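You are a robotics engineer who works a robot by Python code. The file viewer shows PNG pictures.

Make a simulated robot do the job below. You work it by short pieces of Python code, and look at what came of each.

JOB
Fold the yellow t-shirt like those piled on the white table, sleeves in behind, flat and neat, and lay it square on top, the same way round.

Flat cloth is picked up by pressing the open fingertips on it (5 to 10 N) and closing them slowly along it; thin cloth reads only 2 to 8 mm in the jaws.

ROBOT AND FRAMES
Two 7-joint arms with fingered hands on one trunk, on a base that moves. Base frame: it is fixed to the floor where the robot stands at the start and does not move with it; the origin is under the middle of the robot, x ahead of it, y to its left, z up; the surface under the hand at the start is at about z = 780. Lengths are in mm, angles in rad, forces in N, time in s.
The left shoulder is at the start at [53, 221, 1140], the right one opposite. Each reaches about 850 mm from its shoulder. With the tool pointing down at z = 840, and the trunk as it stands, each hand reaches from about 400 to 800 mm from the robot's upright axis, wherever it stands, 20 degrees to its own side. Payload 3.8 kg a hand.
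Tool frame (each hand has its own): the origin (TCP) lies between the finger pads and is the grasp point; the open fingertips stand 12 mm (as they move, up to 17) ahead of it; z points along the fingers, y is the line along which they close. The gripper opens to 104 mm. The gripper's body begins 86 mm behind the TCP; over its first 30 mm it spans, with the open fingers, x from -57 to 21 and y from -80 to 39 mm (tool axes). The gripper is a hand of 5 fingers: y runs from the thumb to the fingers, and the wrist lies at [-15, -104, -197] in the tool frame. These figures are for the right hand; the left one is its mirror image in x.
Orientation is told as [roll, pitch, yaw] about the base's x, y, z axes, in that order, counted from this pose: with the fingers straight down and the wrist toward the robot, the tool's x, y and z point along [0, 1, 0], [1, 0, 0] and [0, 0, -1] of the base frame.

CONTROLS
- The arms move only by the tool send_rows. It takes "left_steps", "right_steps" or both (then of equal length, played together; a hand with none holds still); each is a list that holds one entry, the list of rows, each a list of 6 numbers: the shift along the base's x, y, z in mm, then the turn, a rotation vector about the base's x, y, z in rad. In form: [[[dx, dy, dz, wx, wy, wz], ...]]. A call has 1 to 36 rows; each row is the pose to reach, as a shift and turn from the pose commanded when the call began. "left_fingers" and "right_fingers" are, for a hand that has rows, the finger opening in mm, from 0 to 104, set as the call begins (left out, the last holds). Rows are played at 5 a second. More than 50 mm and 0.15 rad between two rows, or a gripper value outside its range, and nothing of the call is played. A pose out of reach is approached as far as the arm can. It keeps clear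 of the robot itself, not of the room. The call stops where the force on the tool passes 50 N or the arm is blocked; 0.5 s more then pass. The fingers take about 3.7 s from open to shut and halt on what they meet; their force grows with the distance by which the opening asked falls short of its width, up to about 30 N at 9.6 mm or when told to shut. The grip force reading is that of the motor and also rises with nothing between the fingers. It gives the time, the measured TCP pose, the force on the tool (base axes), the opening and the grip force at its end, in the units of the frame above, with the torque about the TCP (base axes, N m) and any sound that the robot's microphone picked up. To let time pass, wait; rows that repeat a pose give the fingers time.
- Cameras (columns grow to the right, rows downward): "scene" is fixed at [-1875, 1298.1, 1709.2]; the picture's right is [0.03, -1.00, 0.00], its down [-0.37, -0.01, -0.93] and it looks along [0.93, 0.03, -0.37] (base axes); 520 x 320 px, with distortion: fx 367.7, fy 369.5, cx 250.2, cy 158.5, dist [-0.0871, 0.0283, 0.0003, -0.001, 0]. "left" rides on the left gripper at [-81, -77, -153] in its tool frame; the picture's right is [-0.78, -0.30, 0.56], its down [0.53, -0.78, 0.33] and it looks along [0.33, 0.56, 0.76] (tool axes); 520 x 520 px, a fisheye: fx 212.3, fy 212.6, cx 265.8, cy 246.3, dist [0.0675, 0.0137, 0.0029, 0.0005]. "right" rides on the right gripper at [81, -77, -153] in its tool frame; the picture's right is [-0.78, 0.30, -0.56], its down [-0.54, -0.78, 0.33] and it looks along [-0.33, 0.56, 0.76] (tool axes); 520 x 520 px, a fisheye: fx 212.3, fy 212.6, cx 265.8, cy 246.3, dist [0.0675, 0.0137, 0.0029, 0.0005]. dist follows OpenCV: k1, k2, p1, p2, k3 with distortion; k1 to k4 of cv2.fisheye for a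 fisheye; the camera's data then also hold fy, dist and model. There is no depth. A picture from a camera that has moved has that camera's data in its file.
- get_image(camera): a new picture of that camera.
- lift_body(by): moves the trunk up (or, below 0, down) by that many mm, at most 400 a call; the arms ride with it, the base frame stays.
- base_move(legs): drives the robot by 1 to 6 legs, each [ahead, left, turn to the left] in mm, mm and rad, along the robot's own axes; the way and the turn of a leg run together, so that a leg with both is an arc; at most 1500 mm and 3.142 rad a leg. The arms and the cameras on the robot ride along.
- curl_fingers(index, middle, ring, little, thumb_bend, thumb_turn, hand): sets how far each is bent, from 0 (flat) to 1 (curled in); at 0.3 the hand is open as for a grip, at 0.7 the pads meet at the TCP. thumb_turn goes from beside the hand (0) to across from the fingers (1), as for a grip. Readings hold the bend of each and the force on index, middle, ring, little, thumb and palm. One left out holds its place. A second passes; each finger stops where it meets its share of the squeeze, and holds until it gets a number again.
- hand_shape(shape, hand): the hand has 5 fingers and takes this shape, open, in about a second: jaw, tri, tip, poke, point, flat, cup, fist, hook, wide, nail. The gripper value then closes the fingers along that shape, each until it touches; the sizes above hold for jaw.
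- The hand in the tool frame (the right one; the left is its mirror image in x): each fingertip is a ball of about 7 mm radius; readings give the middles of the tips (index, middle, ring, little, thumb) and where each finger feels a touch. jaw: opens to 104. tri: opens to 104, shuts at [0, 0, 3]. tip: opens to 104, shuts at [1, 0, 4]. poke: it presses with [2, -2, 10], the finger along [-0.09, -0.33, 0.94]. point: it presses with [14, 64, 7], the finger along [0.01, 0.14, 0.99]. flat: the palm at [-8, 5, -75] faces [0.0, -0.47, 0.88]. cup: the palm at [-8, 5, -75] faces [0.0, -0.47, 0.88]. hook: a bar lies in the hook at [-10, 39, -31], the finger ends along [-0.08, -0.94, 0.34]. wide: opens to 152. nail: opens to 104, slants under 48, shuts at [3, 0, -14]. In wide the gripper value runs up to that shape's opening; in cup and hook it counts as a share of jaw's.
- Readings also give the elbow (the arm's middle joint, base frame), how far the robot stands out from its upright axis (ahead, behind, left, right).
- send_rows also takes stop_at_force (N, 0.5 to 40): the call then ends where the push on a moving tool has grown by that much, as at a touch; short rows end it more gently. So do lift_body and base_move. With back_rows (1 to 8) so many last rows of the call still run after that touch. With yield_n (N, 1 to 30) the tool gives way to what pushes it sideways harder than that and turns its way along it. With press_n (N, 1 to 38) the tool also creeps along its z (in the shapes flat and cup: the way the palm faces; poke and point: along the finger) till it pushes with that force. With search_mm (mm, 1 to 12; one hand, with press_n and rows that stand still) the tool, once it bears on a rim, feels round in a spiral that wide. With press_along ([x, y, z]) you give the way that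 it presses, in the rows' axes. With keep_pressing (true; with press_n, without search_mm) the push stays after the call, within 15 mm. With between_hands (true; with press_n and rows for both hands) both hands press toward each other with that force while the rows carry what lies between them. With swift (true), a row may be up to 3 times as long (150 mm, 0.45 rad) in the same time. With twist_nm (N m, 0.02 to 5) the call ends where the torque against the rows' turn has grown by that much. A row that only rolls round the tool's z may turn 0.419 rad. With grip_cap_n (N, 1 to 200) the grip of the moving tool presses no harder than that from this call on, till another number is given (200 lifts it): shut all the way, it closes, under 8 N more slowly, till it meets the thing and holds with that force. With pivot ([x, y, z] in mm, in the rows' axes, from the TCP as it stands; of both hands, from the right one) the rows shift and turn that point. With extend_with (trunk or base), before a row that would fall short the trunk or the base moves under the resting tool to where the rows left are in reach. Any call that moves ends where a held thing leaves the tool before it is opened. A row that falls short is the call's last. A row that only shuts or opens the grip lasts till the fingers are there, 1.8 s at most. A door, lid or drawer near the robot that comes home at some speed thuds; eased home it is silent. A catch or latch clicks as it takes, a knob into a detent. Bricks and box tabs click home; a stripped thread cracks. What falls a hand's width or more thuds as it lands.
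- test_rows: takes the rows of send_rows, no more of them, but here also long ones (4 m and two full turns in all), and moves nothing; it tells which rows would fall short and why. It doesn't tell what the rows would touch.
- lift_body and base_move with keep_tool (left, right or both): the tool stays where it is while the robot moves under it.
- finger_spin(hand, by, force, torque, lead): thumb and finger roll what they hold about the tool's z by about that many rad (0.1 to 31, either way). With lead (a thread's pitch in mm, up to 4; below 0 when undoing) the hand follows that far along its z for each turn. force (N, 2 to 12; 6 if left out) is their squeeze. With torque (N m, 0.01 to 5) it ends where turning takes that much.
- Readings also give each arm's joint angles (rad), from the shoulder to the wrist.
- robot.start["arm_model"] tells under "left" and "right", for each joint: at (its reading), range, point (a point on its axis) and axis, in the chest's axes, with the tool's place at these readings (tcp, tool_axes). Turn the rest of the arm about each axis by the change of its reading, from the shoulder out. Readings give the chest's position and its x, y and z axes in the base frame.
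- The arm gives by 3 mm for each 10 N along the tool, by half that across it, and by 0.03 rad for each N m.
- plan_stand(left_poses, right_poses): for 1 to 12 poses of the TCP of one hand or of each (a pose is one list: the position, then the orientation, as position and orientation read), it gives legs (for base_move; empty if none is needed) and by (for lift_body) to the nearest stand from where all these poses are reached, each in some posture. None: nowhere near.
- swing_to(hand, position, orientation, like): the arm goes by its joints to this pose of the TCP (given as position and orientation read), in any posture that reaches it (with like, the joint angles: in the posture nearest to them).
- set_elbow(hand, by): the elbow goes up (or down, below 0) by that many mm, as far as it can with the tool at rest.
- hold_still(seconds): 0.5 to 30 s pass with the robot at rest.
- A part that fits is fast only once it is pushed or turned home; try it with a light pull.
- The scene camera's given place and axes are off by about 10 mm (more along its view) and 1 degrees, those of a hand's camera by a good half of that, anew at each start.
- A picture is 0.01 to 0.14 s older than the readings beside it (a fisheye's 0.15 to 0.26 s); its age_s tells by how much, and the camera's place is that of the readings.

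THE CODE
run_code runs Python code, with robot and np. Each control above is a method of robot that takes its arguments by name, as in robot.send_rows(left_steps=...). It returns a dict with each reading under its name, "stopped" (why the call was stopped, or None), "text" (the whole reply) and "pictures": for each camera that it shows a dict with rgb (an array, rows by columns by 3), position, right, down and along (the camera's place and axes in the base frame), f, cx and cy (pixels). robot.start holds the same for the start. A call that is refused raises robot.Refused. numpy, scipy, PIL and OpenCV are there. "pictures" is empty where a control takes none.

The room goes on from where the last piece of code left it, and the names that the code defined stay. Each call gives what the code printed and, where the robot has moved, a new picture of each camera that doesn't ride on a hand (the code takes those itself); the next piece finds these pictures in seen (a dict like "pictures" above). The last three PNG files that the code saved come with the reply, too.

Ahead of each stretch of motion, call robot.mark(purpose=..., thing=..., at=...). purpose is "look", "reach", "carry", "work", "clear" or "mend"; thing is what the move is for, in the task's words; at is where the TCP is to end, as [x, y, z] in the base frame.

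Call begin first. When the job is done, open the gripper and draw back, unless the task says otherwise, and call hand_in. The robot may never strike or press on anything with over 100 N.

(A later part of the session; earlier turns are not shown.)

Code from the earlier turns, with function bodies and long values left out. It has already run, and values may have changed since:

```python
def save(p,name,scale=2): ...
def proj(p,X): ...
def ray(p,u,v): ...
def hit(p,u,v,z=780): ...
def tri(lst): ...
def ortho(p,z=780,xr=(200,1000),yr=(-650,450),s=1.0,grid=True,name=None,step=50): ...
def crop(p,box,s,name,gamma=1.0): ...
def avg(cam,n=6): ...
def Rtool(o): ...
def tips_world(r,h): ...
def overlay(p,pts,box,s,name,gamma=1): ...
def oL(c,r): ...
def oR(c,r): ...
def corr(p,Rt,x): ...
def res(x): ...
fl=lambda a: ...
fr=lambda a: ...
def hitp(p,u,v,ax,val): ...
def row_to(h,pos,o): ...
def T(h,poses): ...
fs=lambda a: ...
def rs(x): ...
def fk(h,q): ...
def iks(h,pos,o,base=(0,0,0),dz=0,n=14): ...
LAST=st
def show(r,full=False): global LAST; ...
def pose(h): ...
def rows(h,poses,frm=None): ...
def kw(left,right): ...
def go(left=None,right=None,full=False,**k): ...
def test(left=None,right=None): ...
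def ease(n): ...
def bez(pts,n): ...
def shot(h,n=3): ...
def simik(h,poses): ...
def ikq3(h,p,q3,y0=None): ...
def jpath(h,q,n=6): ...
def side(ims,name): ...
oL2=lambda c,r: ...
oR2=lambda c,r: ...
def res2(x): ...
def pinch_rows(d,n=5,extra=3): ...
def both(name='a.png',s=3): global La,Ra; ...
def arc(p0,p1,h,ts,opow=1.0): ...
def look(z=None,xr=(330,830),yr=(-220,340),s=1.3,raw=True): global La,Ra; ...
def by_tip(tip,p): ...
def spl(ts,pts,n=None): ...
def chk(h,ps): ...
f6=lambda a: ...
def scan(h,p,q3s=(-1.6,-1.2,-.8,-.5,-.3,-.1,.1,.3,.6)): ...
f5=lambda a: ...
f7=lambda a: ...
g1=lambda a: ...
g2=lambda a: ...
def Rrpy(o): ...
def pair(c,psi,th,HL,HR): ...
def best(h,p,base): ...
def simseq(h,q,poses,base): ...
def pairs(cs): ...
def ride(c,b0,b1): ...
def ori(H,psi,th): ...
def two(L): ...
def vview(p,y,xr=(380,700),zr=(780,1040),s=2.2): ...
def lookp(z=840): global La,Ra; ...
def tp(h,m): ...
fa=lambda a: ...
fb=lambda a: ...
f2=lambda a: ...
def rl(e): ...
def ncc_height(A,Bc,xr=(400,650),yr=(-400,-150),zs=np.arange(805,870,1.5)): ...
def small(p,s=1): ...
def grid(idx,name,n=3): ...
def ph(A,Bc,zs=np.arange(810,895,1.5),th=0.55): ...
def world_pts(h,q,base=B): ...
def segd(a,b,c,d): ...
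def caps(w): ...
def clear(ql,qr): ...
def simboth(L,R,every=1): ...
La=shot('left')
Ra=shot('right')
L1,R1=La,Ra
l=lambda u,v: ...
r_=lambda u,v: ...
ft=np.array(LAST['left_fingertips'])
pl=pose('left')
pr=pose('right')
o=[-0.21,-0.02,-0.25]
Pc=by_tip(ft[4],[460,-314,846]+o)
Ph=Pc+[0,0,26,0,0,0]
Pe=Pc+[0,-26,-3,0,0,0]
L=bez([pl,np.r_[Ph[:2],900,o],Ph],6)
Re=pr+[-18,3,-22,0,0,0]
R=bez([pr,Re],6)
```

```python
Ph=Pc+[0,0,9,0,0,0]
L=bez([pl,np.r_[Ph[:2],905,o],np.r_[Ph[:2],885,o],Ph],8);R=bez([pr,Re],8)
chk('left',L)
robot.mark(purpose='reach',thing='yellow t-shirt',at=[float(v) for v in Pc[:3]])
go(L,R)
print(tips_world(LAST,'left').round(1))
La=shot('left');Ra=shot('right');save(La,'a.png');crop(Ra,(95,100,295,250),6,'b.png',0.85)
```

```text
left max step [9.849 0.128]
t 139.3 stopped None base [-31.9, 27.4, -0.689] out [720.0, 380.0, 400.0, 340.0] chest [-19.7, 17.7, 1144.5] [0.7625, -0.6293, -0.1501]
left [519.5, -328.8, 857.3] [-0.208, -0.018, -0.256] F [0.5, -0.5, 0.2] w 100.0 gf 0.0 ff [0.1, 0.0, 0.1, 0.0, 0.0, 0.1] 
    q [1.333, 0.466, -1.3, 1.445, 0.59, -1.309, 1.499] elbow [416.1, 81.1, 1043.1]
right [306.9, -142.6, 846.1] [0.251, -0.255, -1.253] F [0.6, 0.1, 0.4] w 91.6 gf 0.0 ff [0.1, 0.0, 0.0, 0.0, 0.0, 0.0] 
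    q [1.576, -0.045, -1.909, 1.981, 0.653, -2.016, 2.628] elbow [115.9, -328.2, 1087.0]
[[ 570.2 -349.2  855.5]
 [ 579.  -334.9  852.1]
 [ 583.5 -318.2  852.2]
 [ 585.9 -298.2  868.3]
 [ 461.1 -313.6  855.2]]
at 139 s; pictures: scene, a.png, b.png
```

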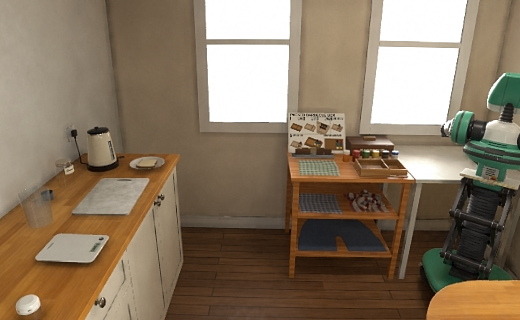

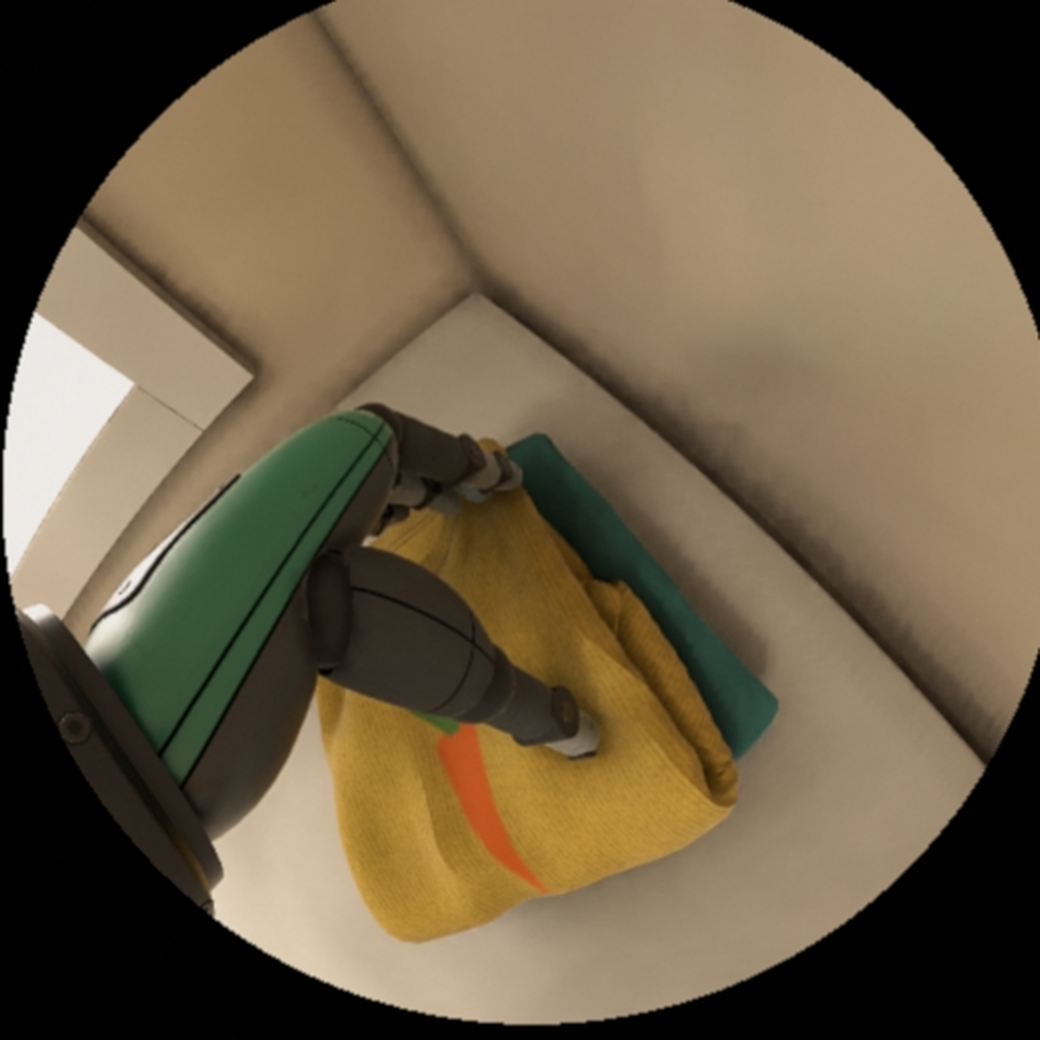

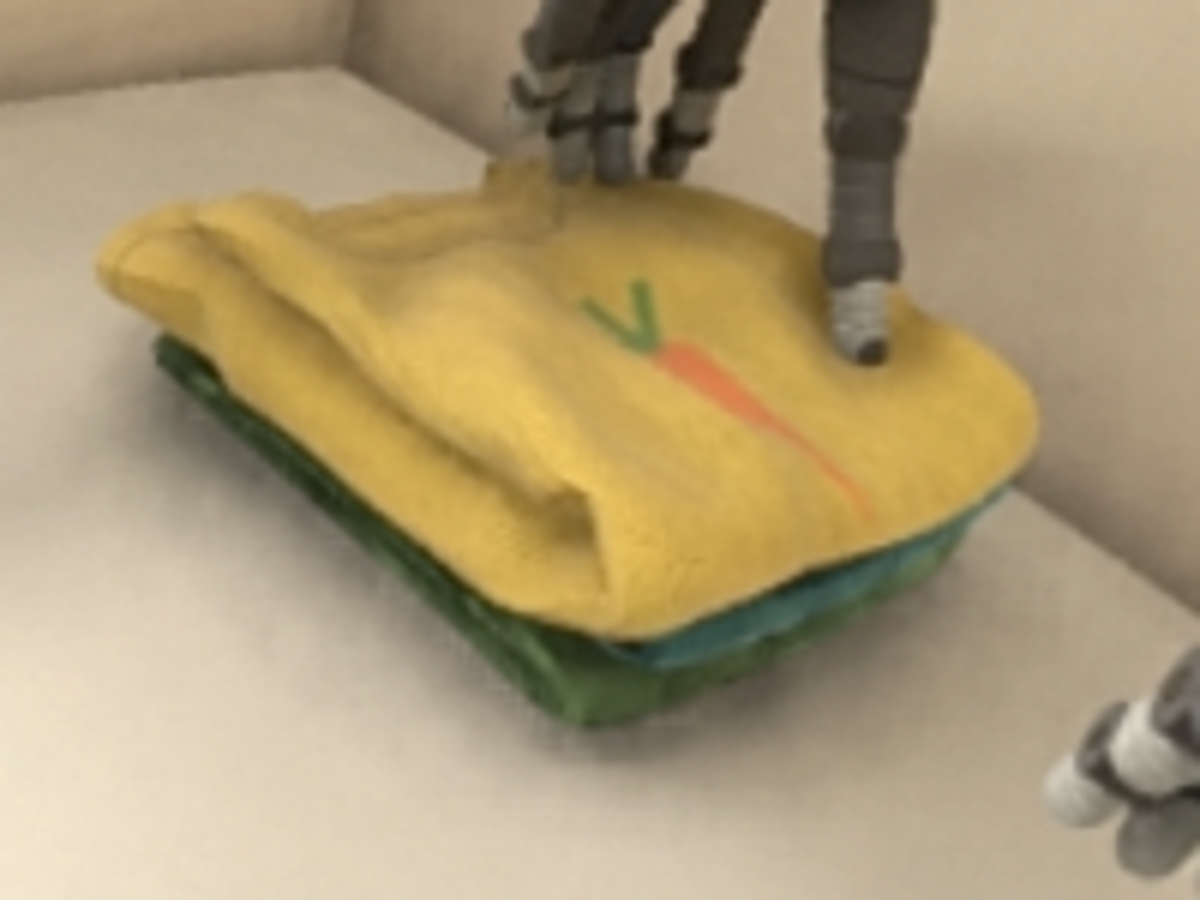

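```python
crop(La,(235,205,400,420),5,'c.png',0.65)
robot.mark(purpose='work',thing='yellow t-shirt',at=[float(v) for v in Pc[:3]])
p=pose('left')
go([p+[0,0,-d,0,0,0] for d in(4,8,11,14,17,20)],None,stop_at_force=3.5)
print(tips_world(LAST,'left').round(1),LAST['left_wrist_torque'])
La=shot('left');Ra=shot('right');crop(La,(145,205,405,485),4,'a.png',0.75);crop(Ra,(95,100,295,250),6,'b.png',0.85)
```

```text
t 141.1 stopped stopped in row 6 (left hand): the force on the tool changed by as much as was asked; the commanded pose now lies on the row's line, as far along as the tool got base [-31.8, 27.4, -0.689] out [720.0, 380.0, 400.0, 340.0] chest [-19.9, 17.9, 1144.5] [0.7626, -0.6293, -0.1498]
left [519.7, -328.9, 844.5] [-0.208, -0.018, -0.256] F [0.2, -0.1, 2.8] w 99.0 gf 0.1 ff [0.1, 0.0, 0.0, 0.1, 0.0, 0.0] 
    q [1.312, 0.459, -1.304, 1.429, 0.571, -1.286, 1.504] elbow [414.0, 81.1, 1037.1]
right [306.8, -142.4, 846.2] [0.251, -0.255, -1.253] F [0.7, -0.1, 0.5] w 91.6 gf 0.1 ff [0.1, 0.1, 0.0, 0.0, 0.0, 0.0] 
    q [1.576, -0.045, -1.909, 1.981, 0.653, -2.016, 2.628] elbow [115.9, -328.2, 1087.0]
[[ 570.4 -349.3  842.7]
 [ 579.2 -335.   839.3]
 [ 583.2 -317.4  839.9]
 [ 586.1 -298.3  855.5]
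 [ 462.5 -315.2  842.3]] [0.02, 0.06, -0.01]
at 141 s; pictures: scene, c.png, a.png, b.png
```

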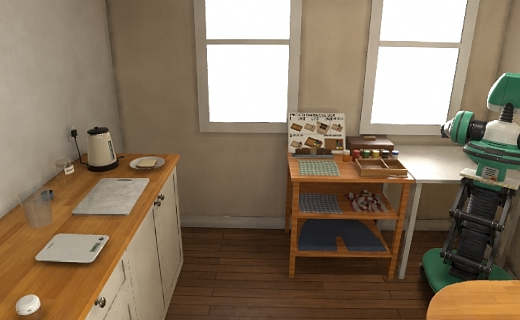

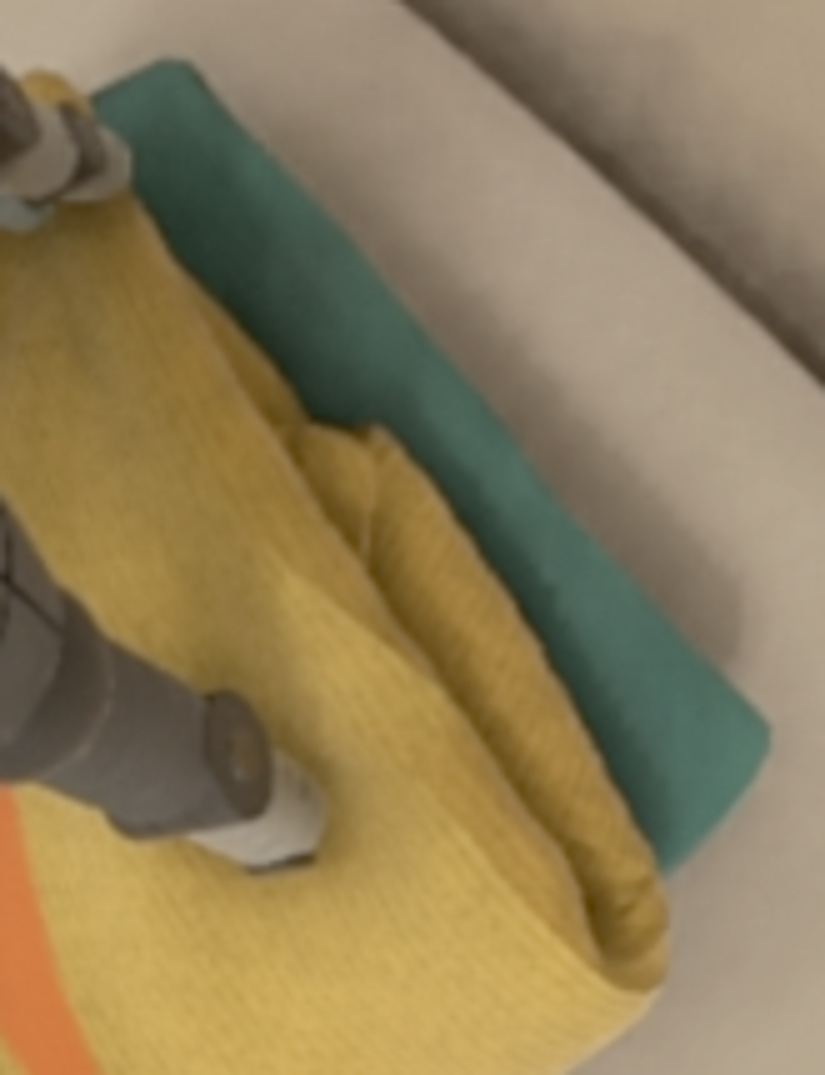

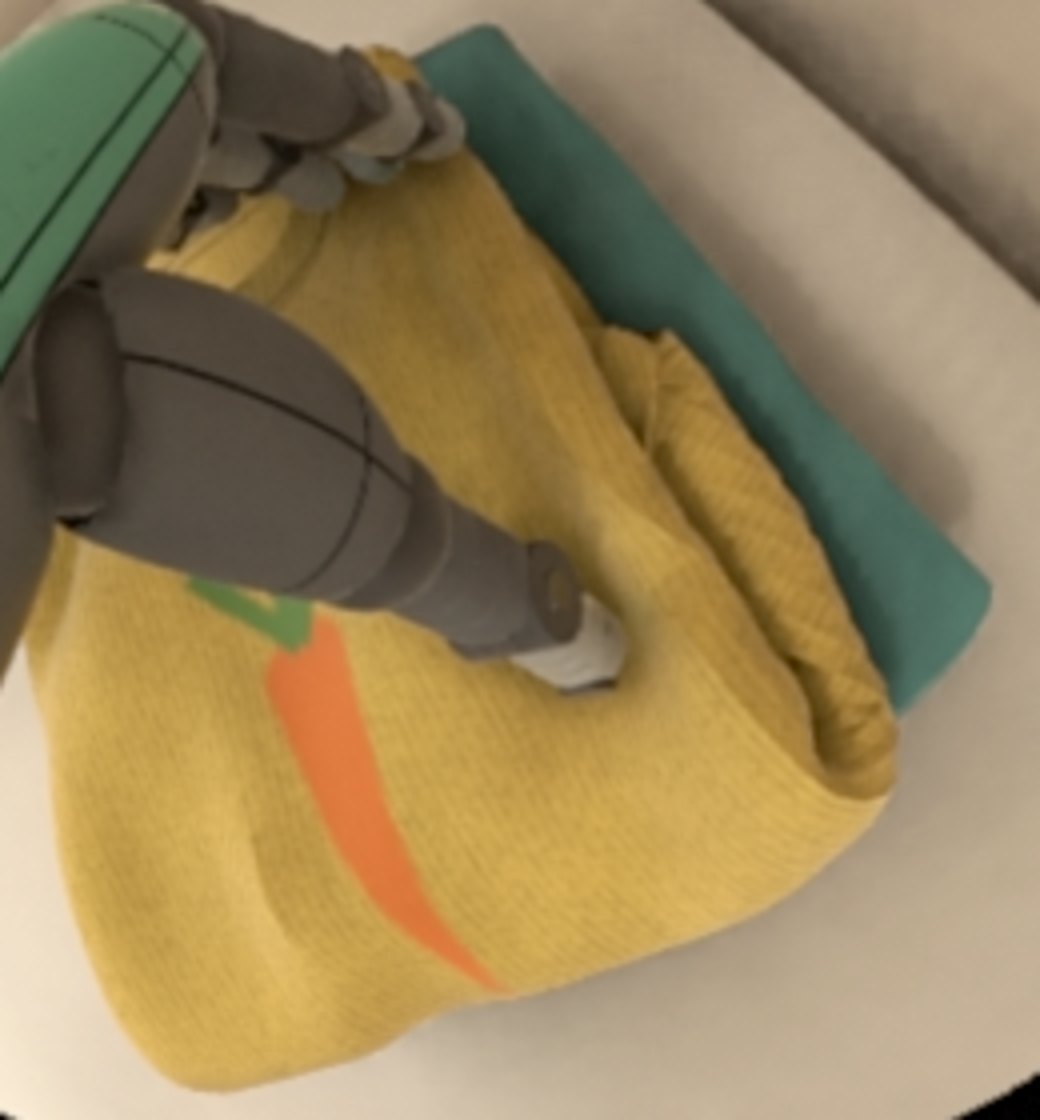

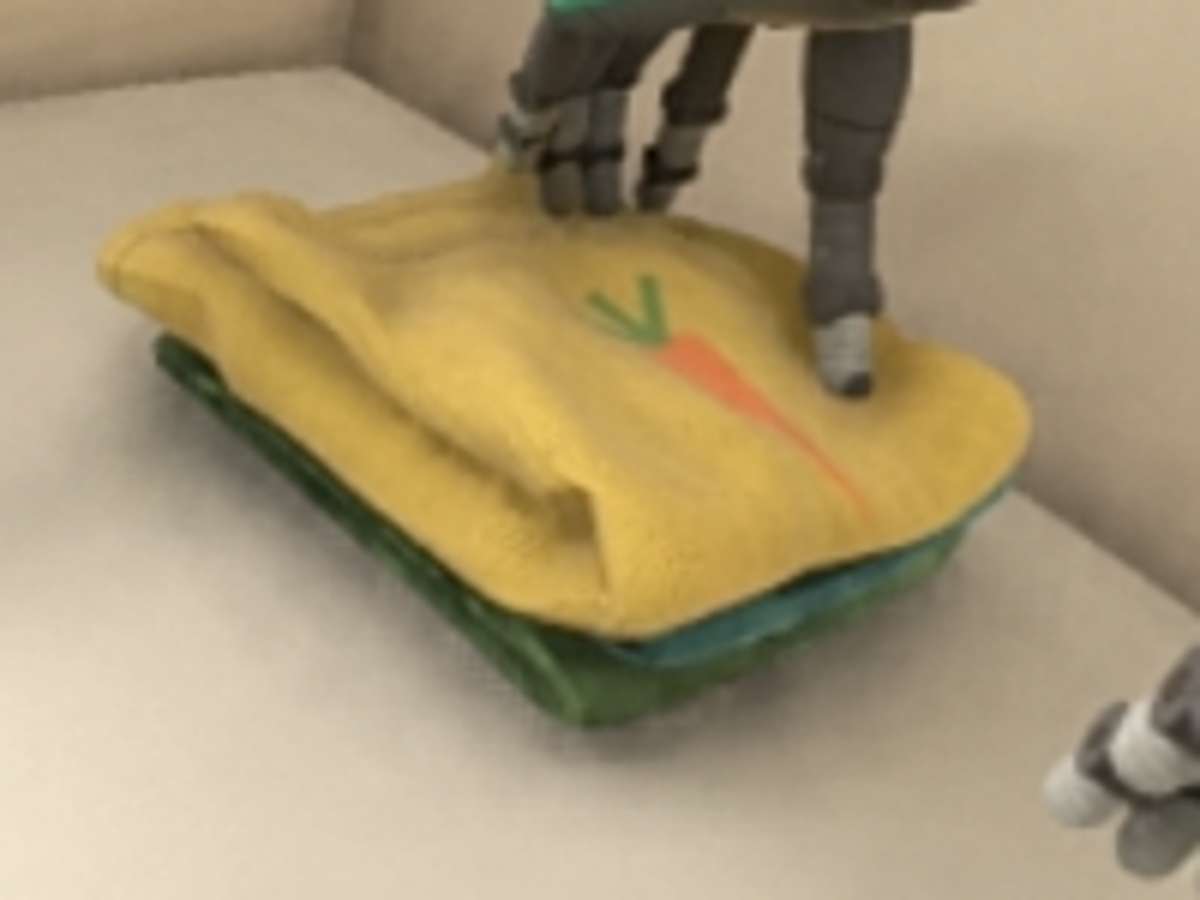

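```python
p=pose('left')
L=[p+[0,-d,0,0,0,0] for d in(1.5,5,10,15,19.5,22)]
robot.mark(purpose='work',thing='yellow t-shirt',at=[float(v) for v in L[-1][:3]])
go(L,None,press_n=4,press_along=[0,0,-1])
print(tips_world(LAST,'left').round(1),LAST['left_wrist_torque'])
La=shot('left');Ra=shot('right');crop(La,(145,205,405,485),4,'a.png',0.75);crop(Ra,(95,100,295,250),6,'b.png',0.85)
side([ortho(La,z=830,xr=(380,700),yr=(-440,-140),s=2.2,step=20),ortho(Ra,z=830,xr=(380,700),yr=(-440,-140),s=2.2,step=20)],'c.png')
```

```text
t 142.8 stopped None base [-31.9, 27.4, -0.689] out [730.0, 380.0, 380.0, 340.0] chest [-19.9, 18.0, 1144.5] [0.7625, -0.6294, -0.1498]
left [519.2, -350.2, 843.0] [-0.208, -0.017, -0.258] F [0.2, 1.5, 2.0] w 101.0 gf 0.0 ff [0.0, 0.0, 0.0, 0.1, 0.0, 0.0] 
    q [1.325, 0.38, -1.304, 1.328, 0.565, -1.271, 1.487] elbow [406.0, 59.0, 1037.0]
right [306.8, -142.3, 846.2] [0.251, -0.255, -1.253] F [0.7, 0.2, -0.1] w 91.6 gf 0.0 ff [0.1, 0.0, 0.1, 0.0, 0.0, 0.0] 
    q [1.576, -0.045, -1.909, 1.981, 0.653, -2.016, 2.628] elbow [115.9, -328.2, 1087.0]
[[ 572.1 -370.9  840.9]
 [ 580.2 -355.4  838.4]
 [ 584.2 -338.9  838.7]
 [ 585.7 -319.7  854. ]
 [ 457.5 -333.   842.7]] [0.02, 0.0, -0.03]
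at 143 s; pictures: scene, a.png, b.png, c.png
```

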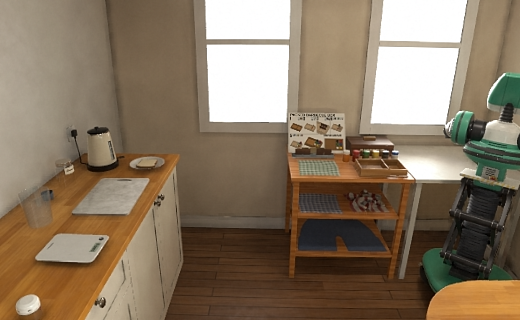

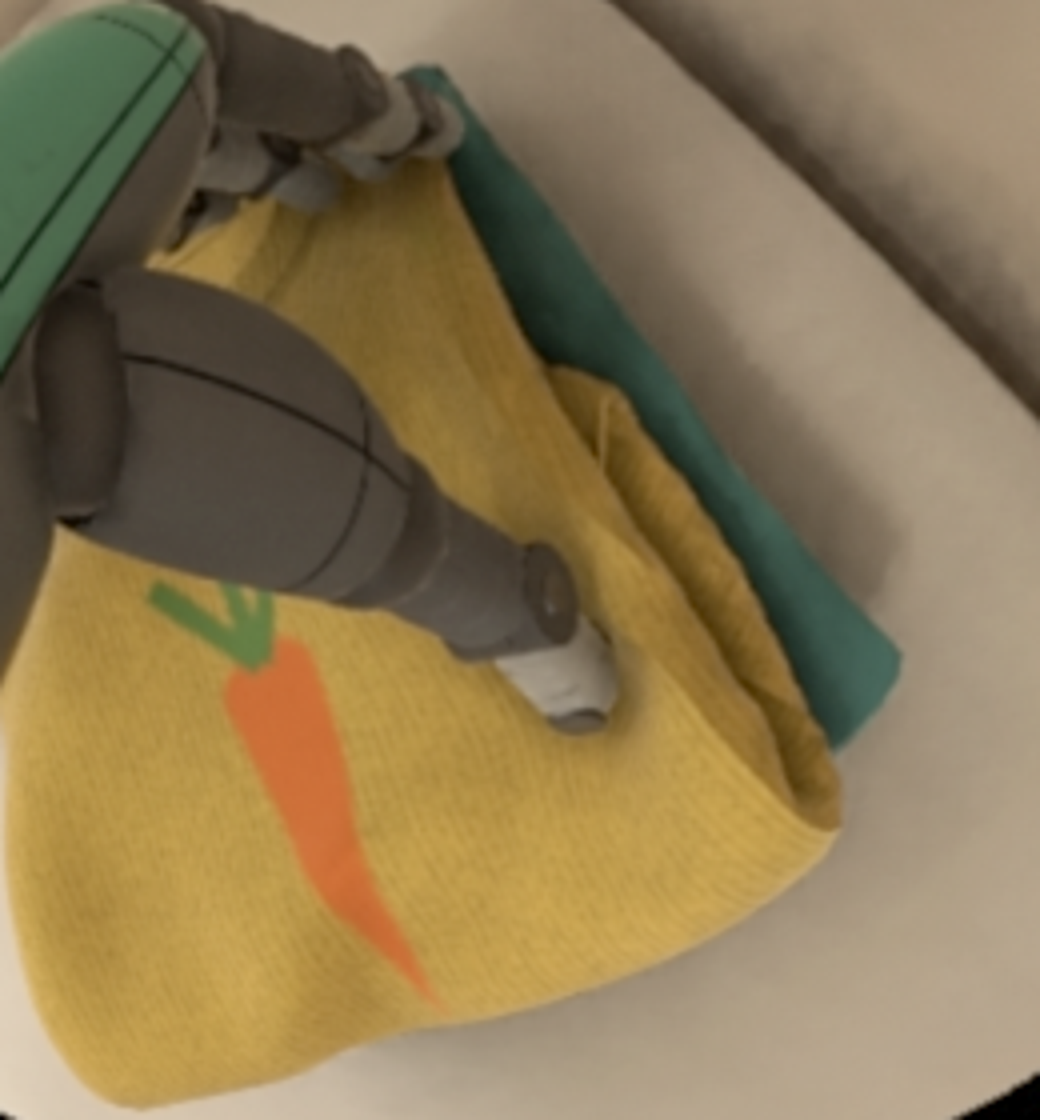

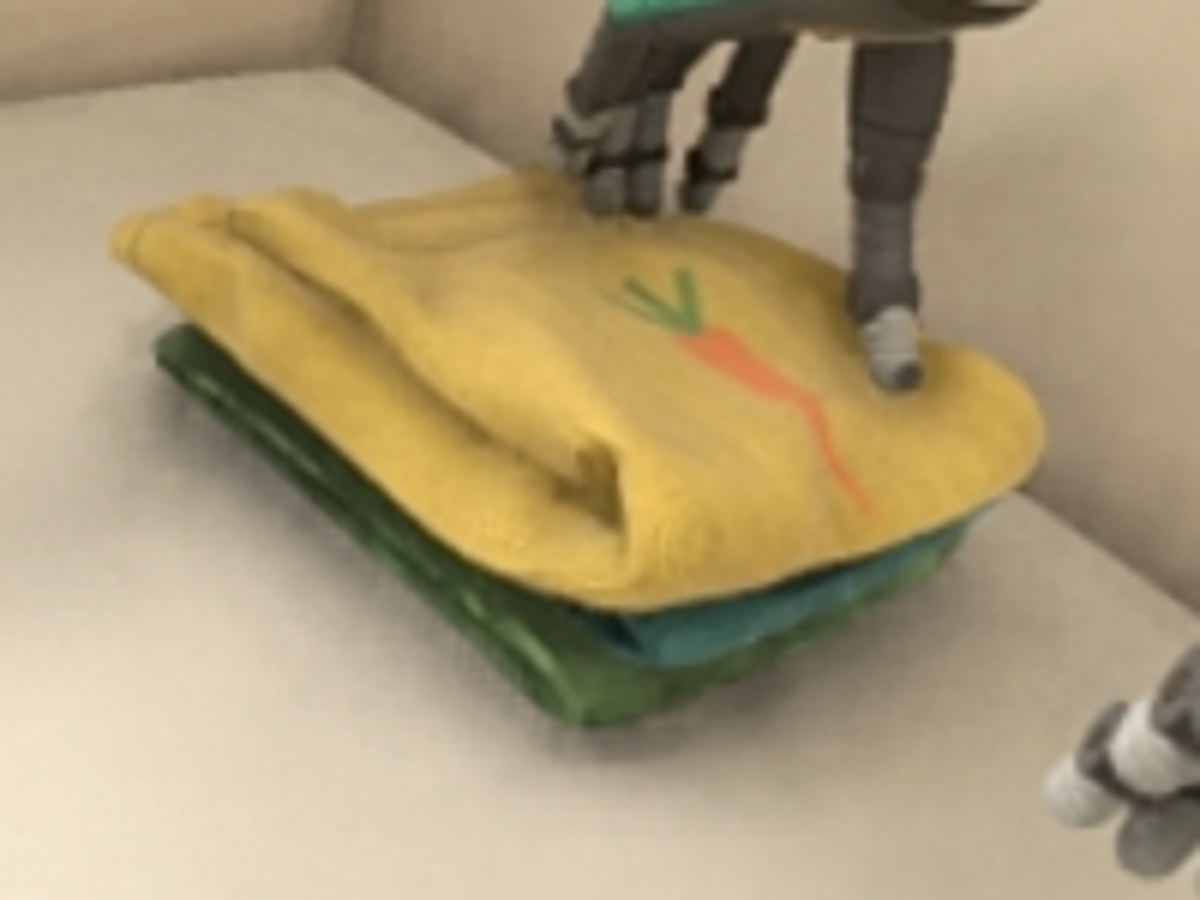

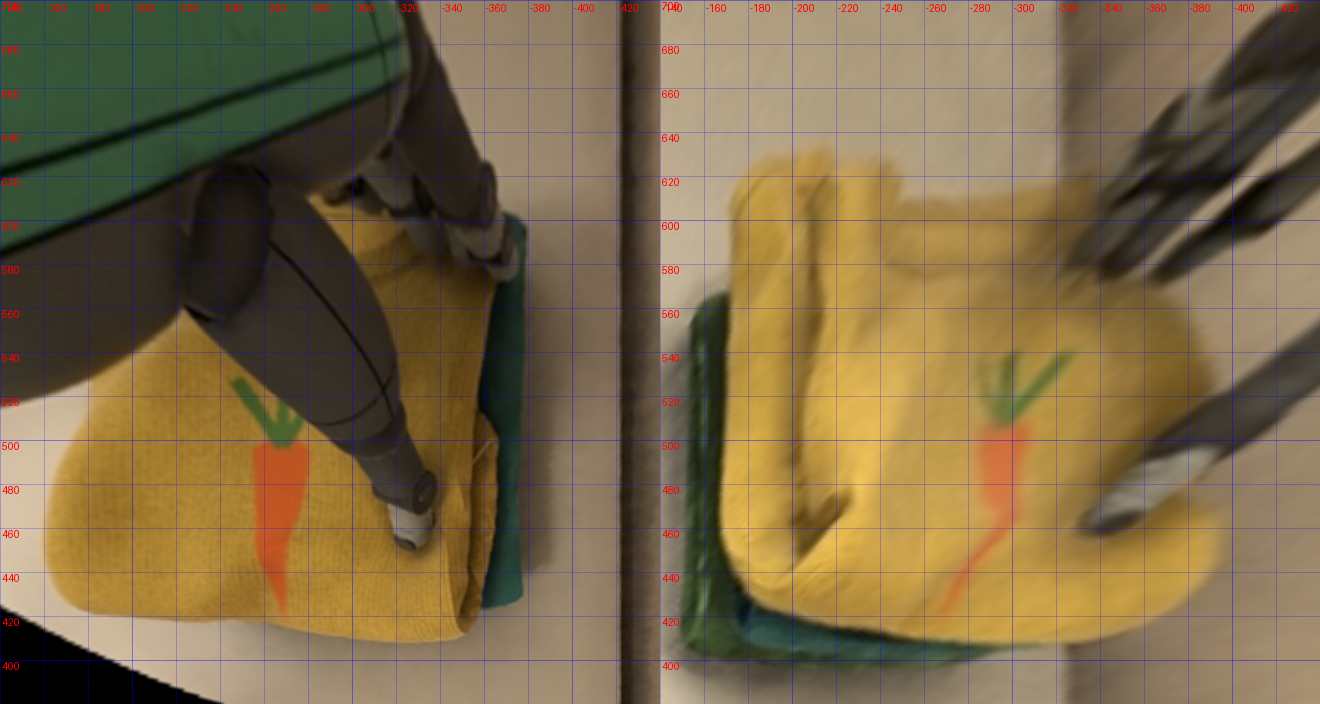

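```python
p=pose('left')
L=[p+[0,-d,0,0,0,0] for d in(2,5.5,9,11)]
print('cam y',(L[-1][:3]+Rtool(L[-1][3:])@np.array([-76,-61,-138])).round(),(L[-1][:3]+Rtool(L[-1][3:])@np.array([-81,-77,-153])).round())
robot.mark(purpose='work',thing='yellow t-shirt',at=[float(v) for v in L[-1][:3]])
go(L,None,press_n=4,press_along=[0,0,-1])
print(tips_world(LAST,'left').round(1),LAST['left_wrist_torque'])
La=shot('left');Ra=shot('right');crop(La,(125,205,405,495),4,'a.png',0.75);crop(Ra,(95,100,295,250),6,'b.png',0.85)
side([ortho(La,z=830,xr=(380,700),yr=(-440,-140),s=2.2,step=20),ortho(Ra,z=830,xr=(380,700),yr=(-440,-140),s=2.2,step=20)],'c.png')
```

```text
cam y [ 446. -389.  993.] [ 430. -387. 1008.]
t 144.2 stopped None base [-31.9, 27.4, -0.689] out [740.0, 380.0, 370.0, 340.0] chest [-20.0, 18.1, 1144.5] [0.7625, -0.6294, -0.1496]
left [519.4, -361.0, 840.9] [-0.208, -0.016, -0.26] F [-0.6, 2.0, 2.9] w 101.0 gf 0.0 ff [0.0, 0.1, 0.1, 0.0, 0.0, 0.1] 
    q [1.33, 0.339, -1.302, 1.269, 0.564, -1.255, 1.475] elbow [401.0, 48.1, 1037.1]
right [306.8, -142.3, 846.3] [0.251, -0.255, -1.253] F [0.7, 0.2, -0.2] w 91.6 gf 0.1 ff [0.0, 0.0, 0.1, 0.1, 0.0, 0.0] 
    q [1.576, -0.045, -1.909, 1.981, 0.653, -2.016, 2.628] elbow [115.9, -328.2, 1087.0]
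[[ 572.3 -381.9  838.8]
 [ 579.  -366.3  835.4]
 [ 584.3 -350.8  836.4]
 [ 586.  -330.6  851.8]
 [ 456.9 -343.5  841.7]] [0.0, 0.06, -0.06]
at 144 s; pictures: scene, a.png, b.png, c.png
```

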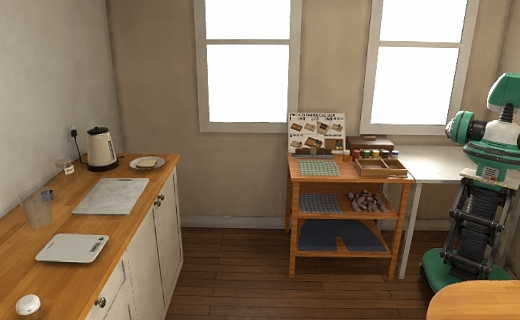

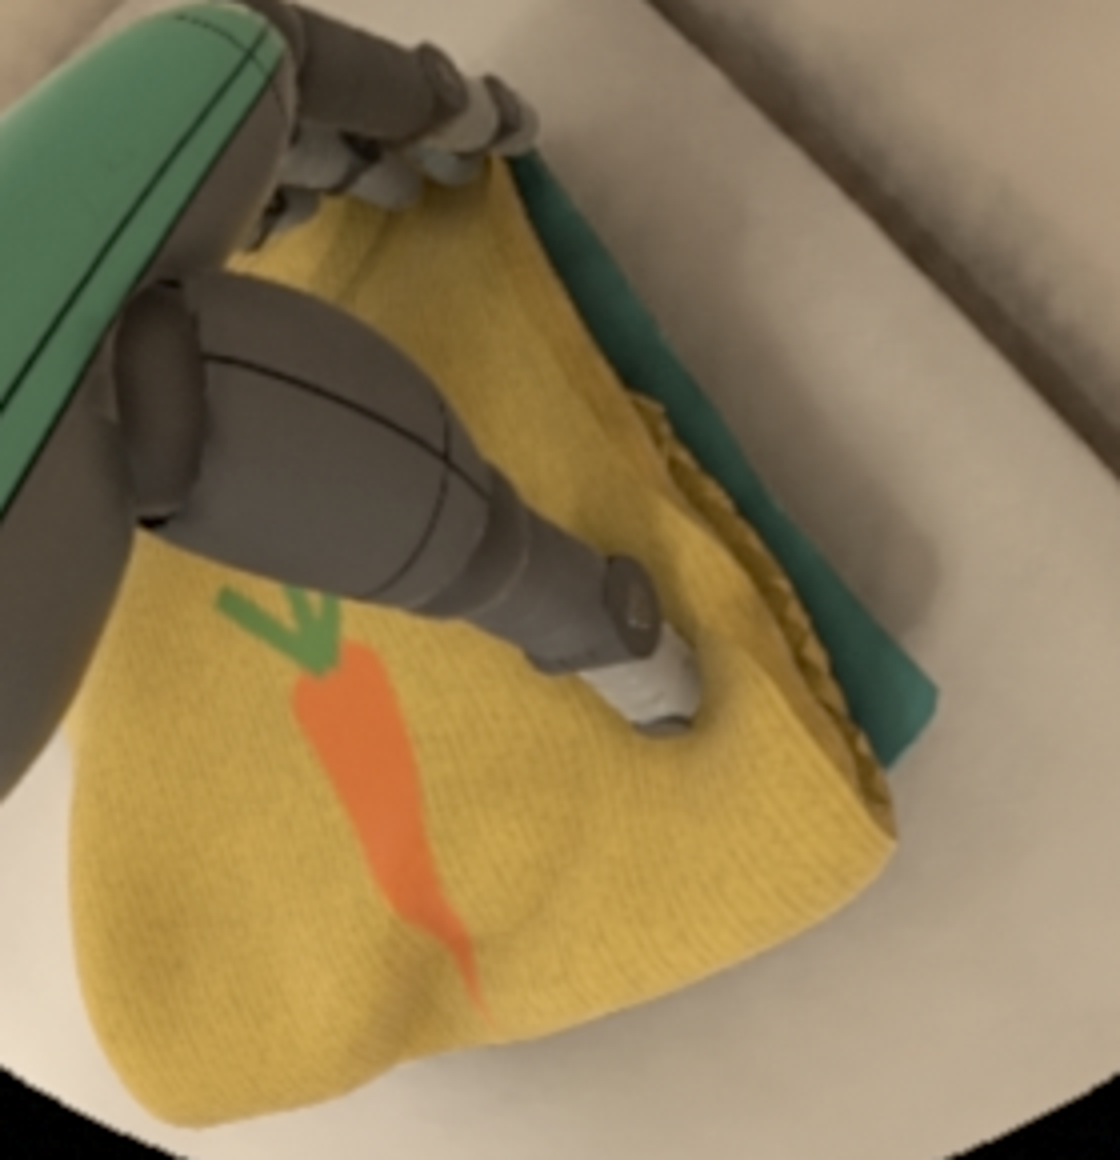

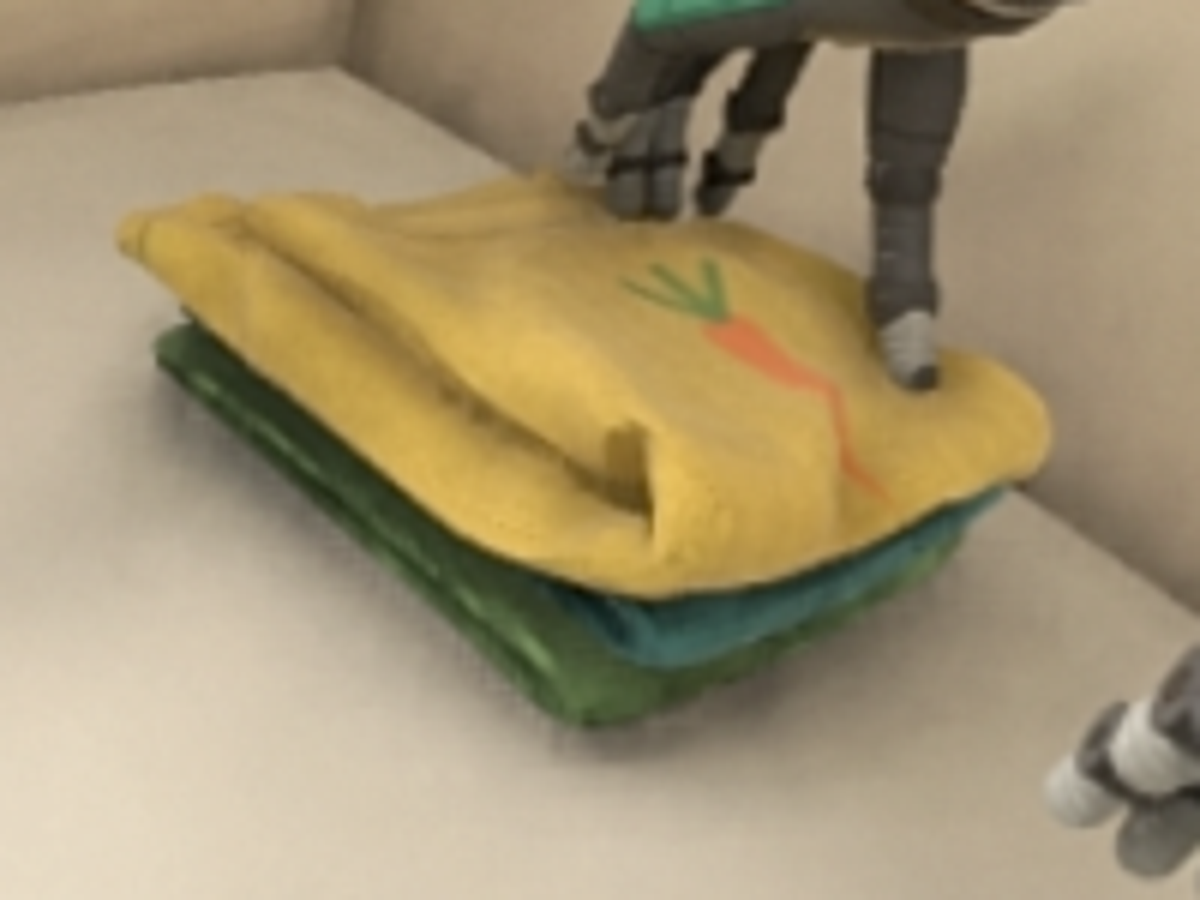

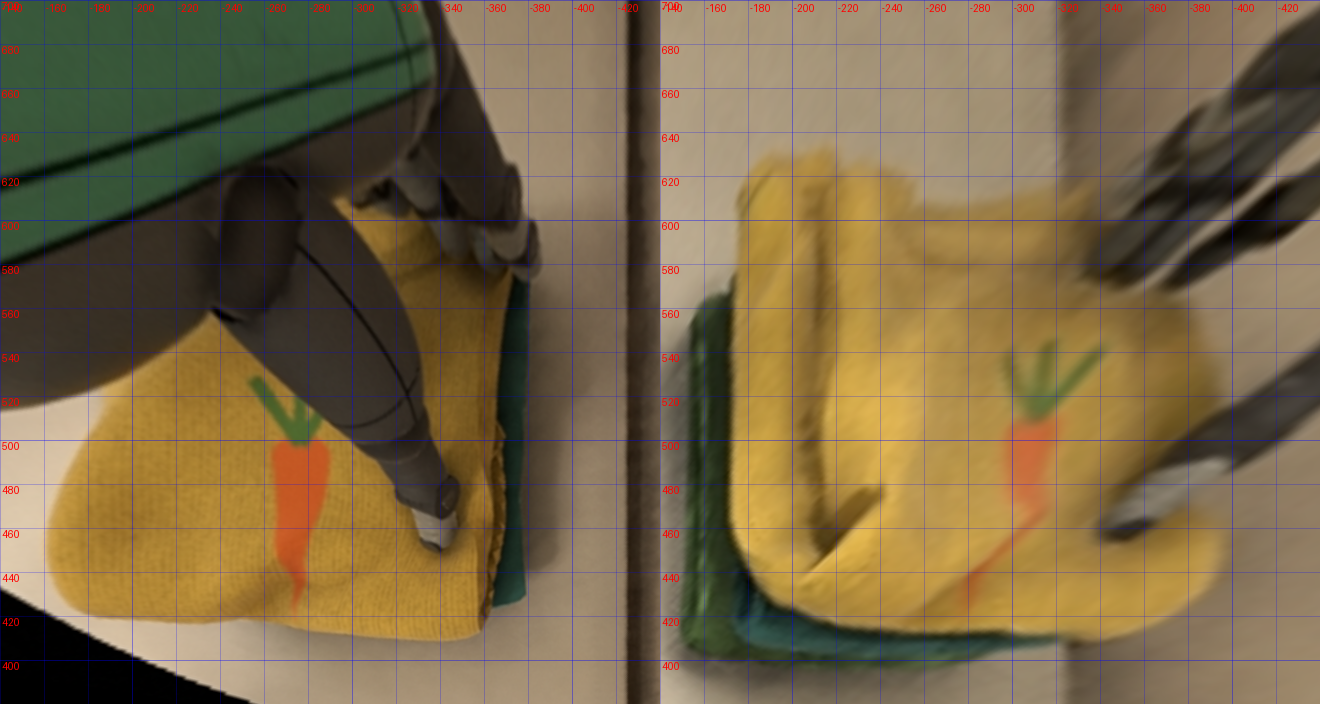

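```python
ql=np.array(LAST['left_joint angles']);qr=np.array(LAST['right_joint angles']);p=pose('left');pr=pose('right')
Lh=np.array([520,-240,903,-0.14,-0.02,-0.28])
L=spl([0,1,3,5,8],[p,p+[0,0,9,0,0,0],p+[0,8,48,0.01,0,0],[520,-310,905,-0.17,-0.02,-0.27],Lh])
chk('left',L);simboth(L,[pr]*8,2);test(L)
robot.mark(purpose='reach',thing='yellow t-shirt',at=[float(v) for v in Lh[:3]])
go(L)
La=shot('left');Ra=shot('right');save(La,'a.png');crop(Ra,(95,100,295,250),6,'b.png',0.85)
side([ortho(La,z=840,xr=(380,700),yr=(-440,-140),s=2.2,step=20),ortho(Ra,z=840,xr=(380,700),yr=(-440,-140),s=2.2,step=20)],'c.png');print(La['position'],Ra['position'])
```

```text
left max step [25.922  0.016]
0 L [ 1.34  0.34 -1.3   1.28  0.57 -1.27  1.47] [ 403.   48. 1041.] (0.0, 0.0) cam [ 430. -387. 1015.] | R [ 1.59 -0.05 -1.92  1.98  0.67 -2.01  2.65] [ 120. -327. 1093.] (0.0, 0.0) wr [ 200.  -21. 1001.] (26, 'up', 'cam')
2 L [ 1.39  0.38 -1.27  1.35  0.62 -1.35  1.45] [ 411.   54. 1056.] (0.0, 0.0) cam [ 430. -380. 1054.] | R [ 1.59 -0.05 -1.92  1.98  0.67 -2.01  2.65] [ 120. -327. 1093.] (0.0, 0.0) wr [ 200.  -21. 1001.] (40, 'up', 'cam')
4 L [ 1.38  0.52 -1.25  1.54  0.65 -1.42  1.44] [ 425.   93. 1060.] (0.0, 0.0) cam [ 428. -341. 1068.] | R [ 1.59 -0.05 -1.92  1.98  0.67 -2.01  2.65] [ 120. -327. 1093.] (0.0, 0.0) wr [ 200.  -21. 1001.] (58, 'fore', 'cam')
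6 L [ 1.35  0.66 -1.24  1.71  0.66 -1.45  1.44] [ 433.  135. 1060.] (0.0, 0.0) cam [ 427. -297. 1066.] | R [ 1.59 -0.05 -1.92  1.98  0.67 -2.01  2.65] [ 120. -327. 1093.] (0.0, 0.0) wr [ 200.  -21. 1001.] (64, 'fore', 'cam')
every row is in reach
t 146.3 stopped None base [-31.9, 27.5, -0.689] out [660.0, 380.0, 470.0, 340.0] chest [-19.8, 18.4, 1145.3] [0.7626, -0.6295, -0.1489]
left [519.7, -240.2, 901.5] [-0.143, -0.022, -0.278] F [0.0, -0.3, 0.0] w 99.5 gf 0.0 ff [0.1, 0.0, 0.1, 0.1, 0.0, 0.0] 
    q [1.316, 0.735, -1.218, 1.792, 0.658, -1.457, 1.438] elbow [433.0, 157.9, 1057.1]
right [306.9, -142.3, 846.2] [0.251, -0.255, -1.253] F [0.4, 0.2, -0.3] w 91.6 gf 0.1 ff [0.0, 0.1, 0.0, 0.0, 0.0, 0.0] 
    q [1.574, -0.045, -1.911, 1.979, 0.651, -2.014, 2.628] elbow [115.9, -328.1, 1088.1]
[ 443.067 -275.404 1046.627] [303.607  -6.937 993.224]
at 146 s; pictures: scene, a.png, b.png, c.png
```

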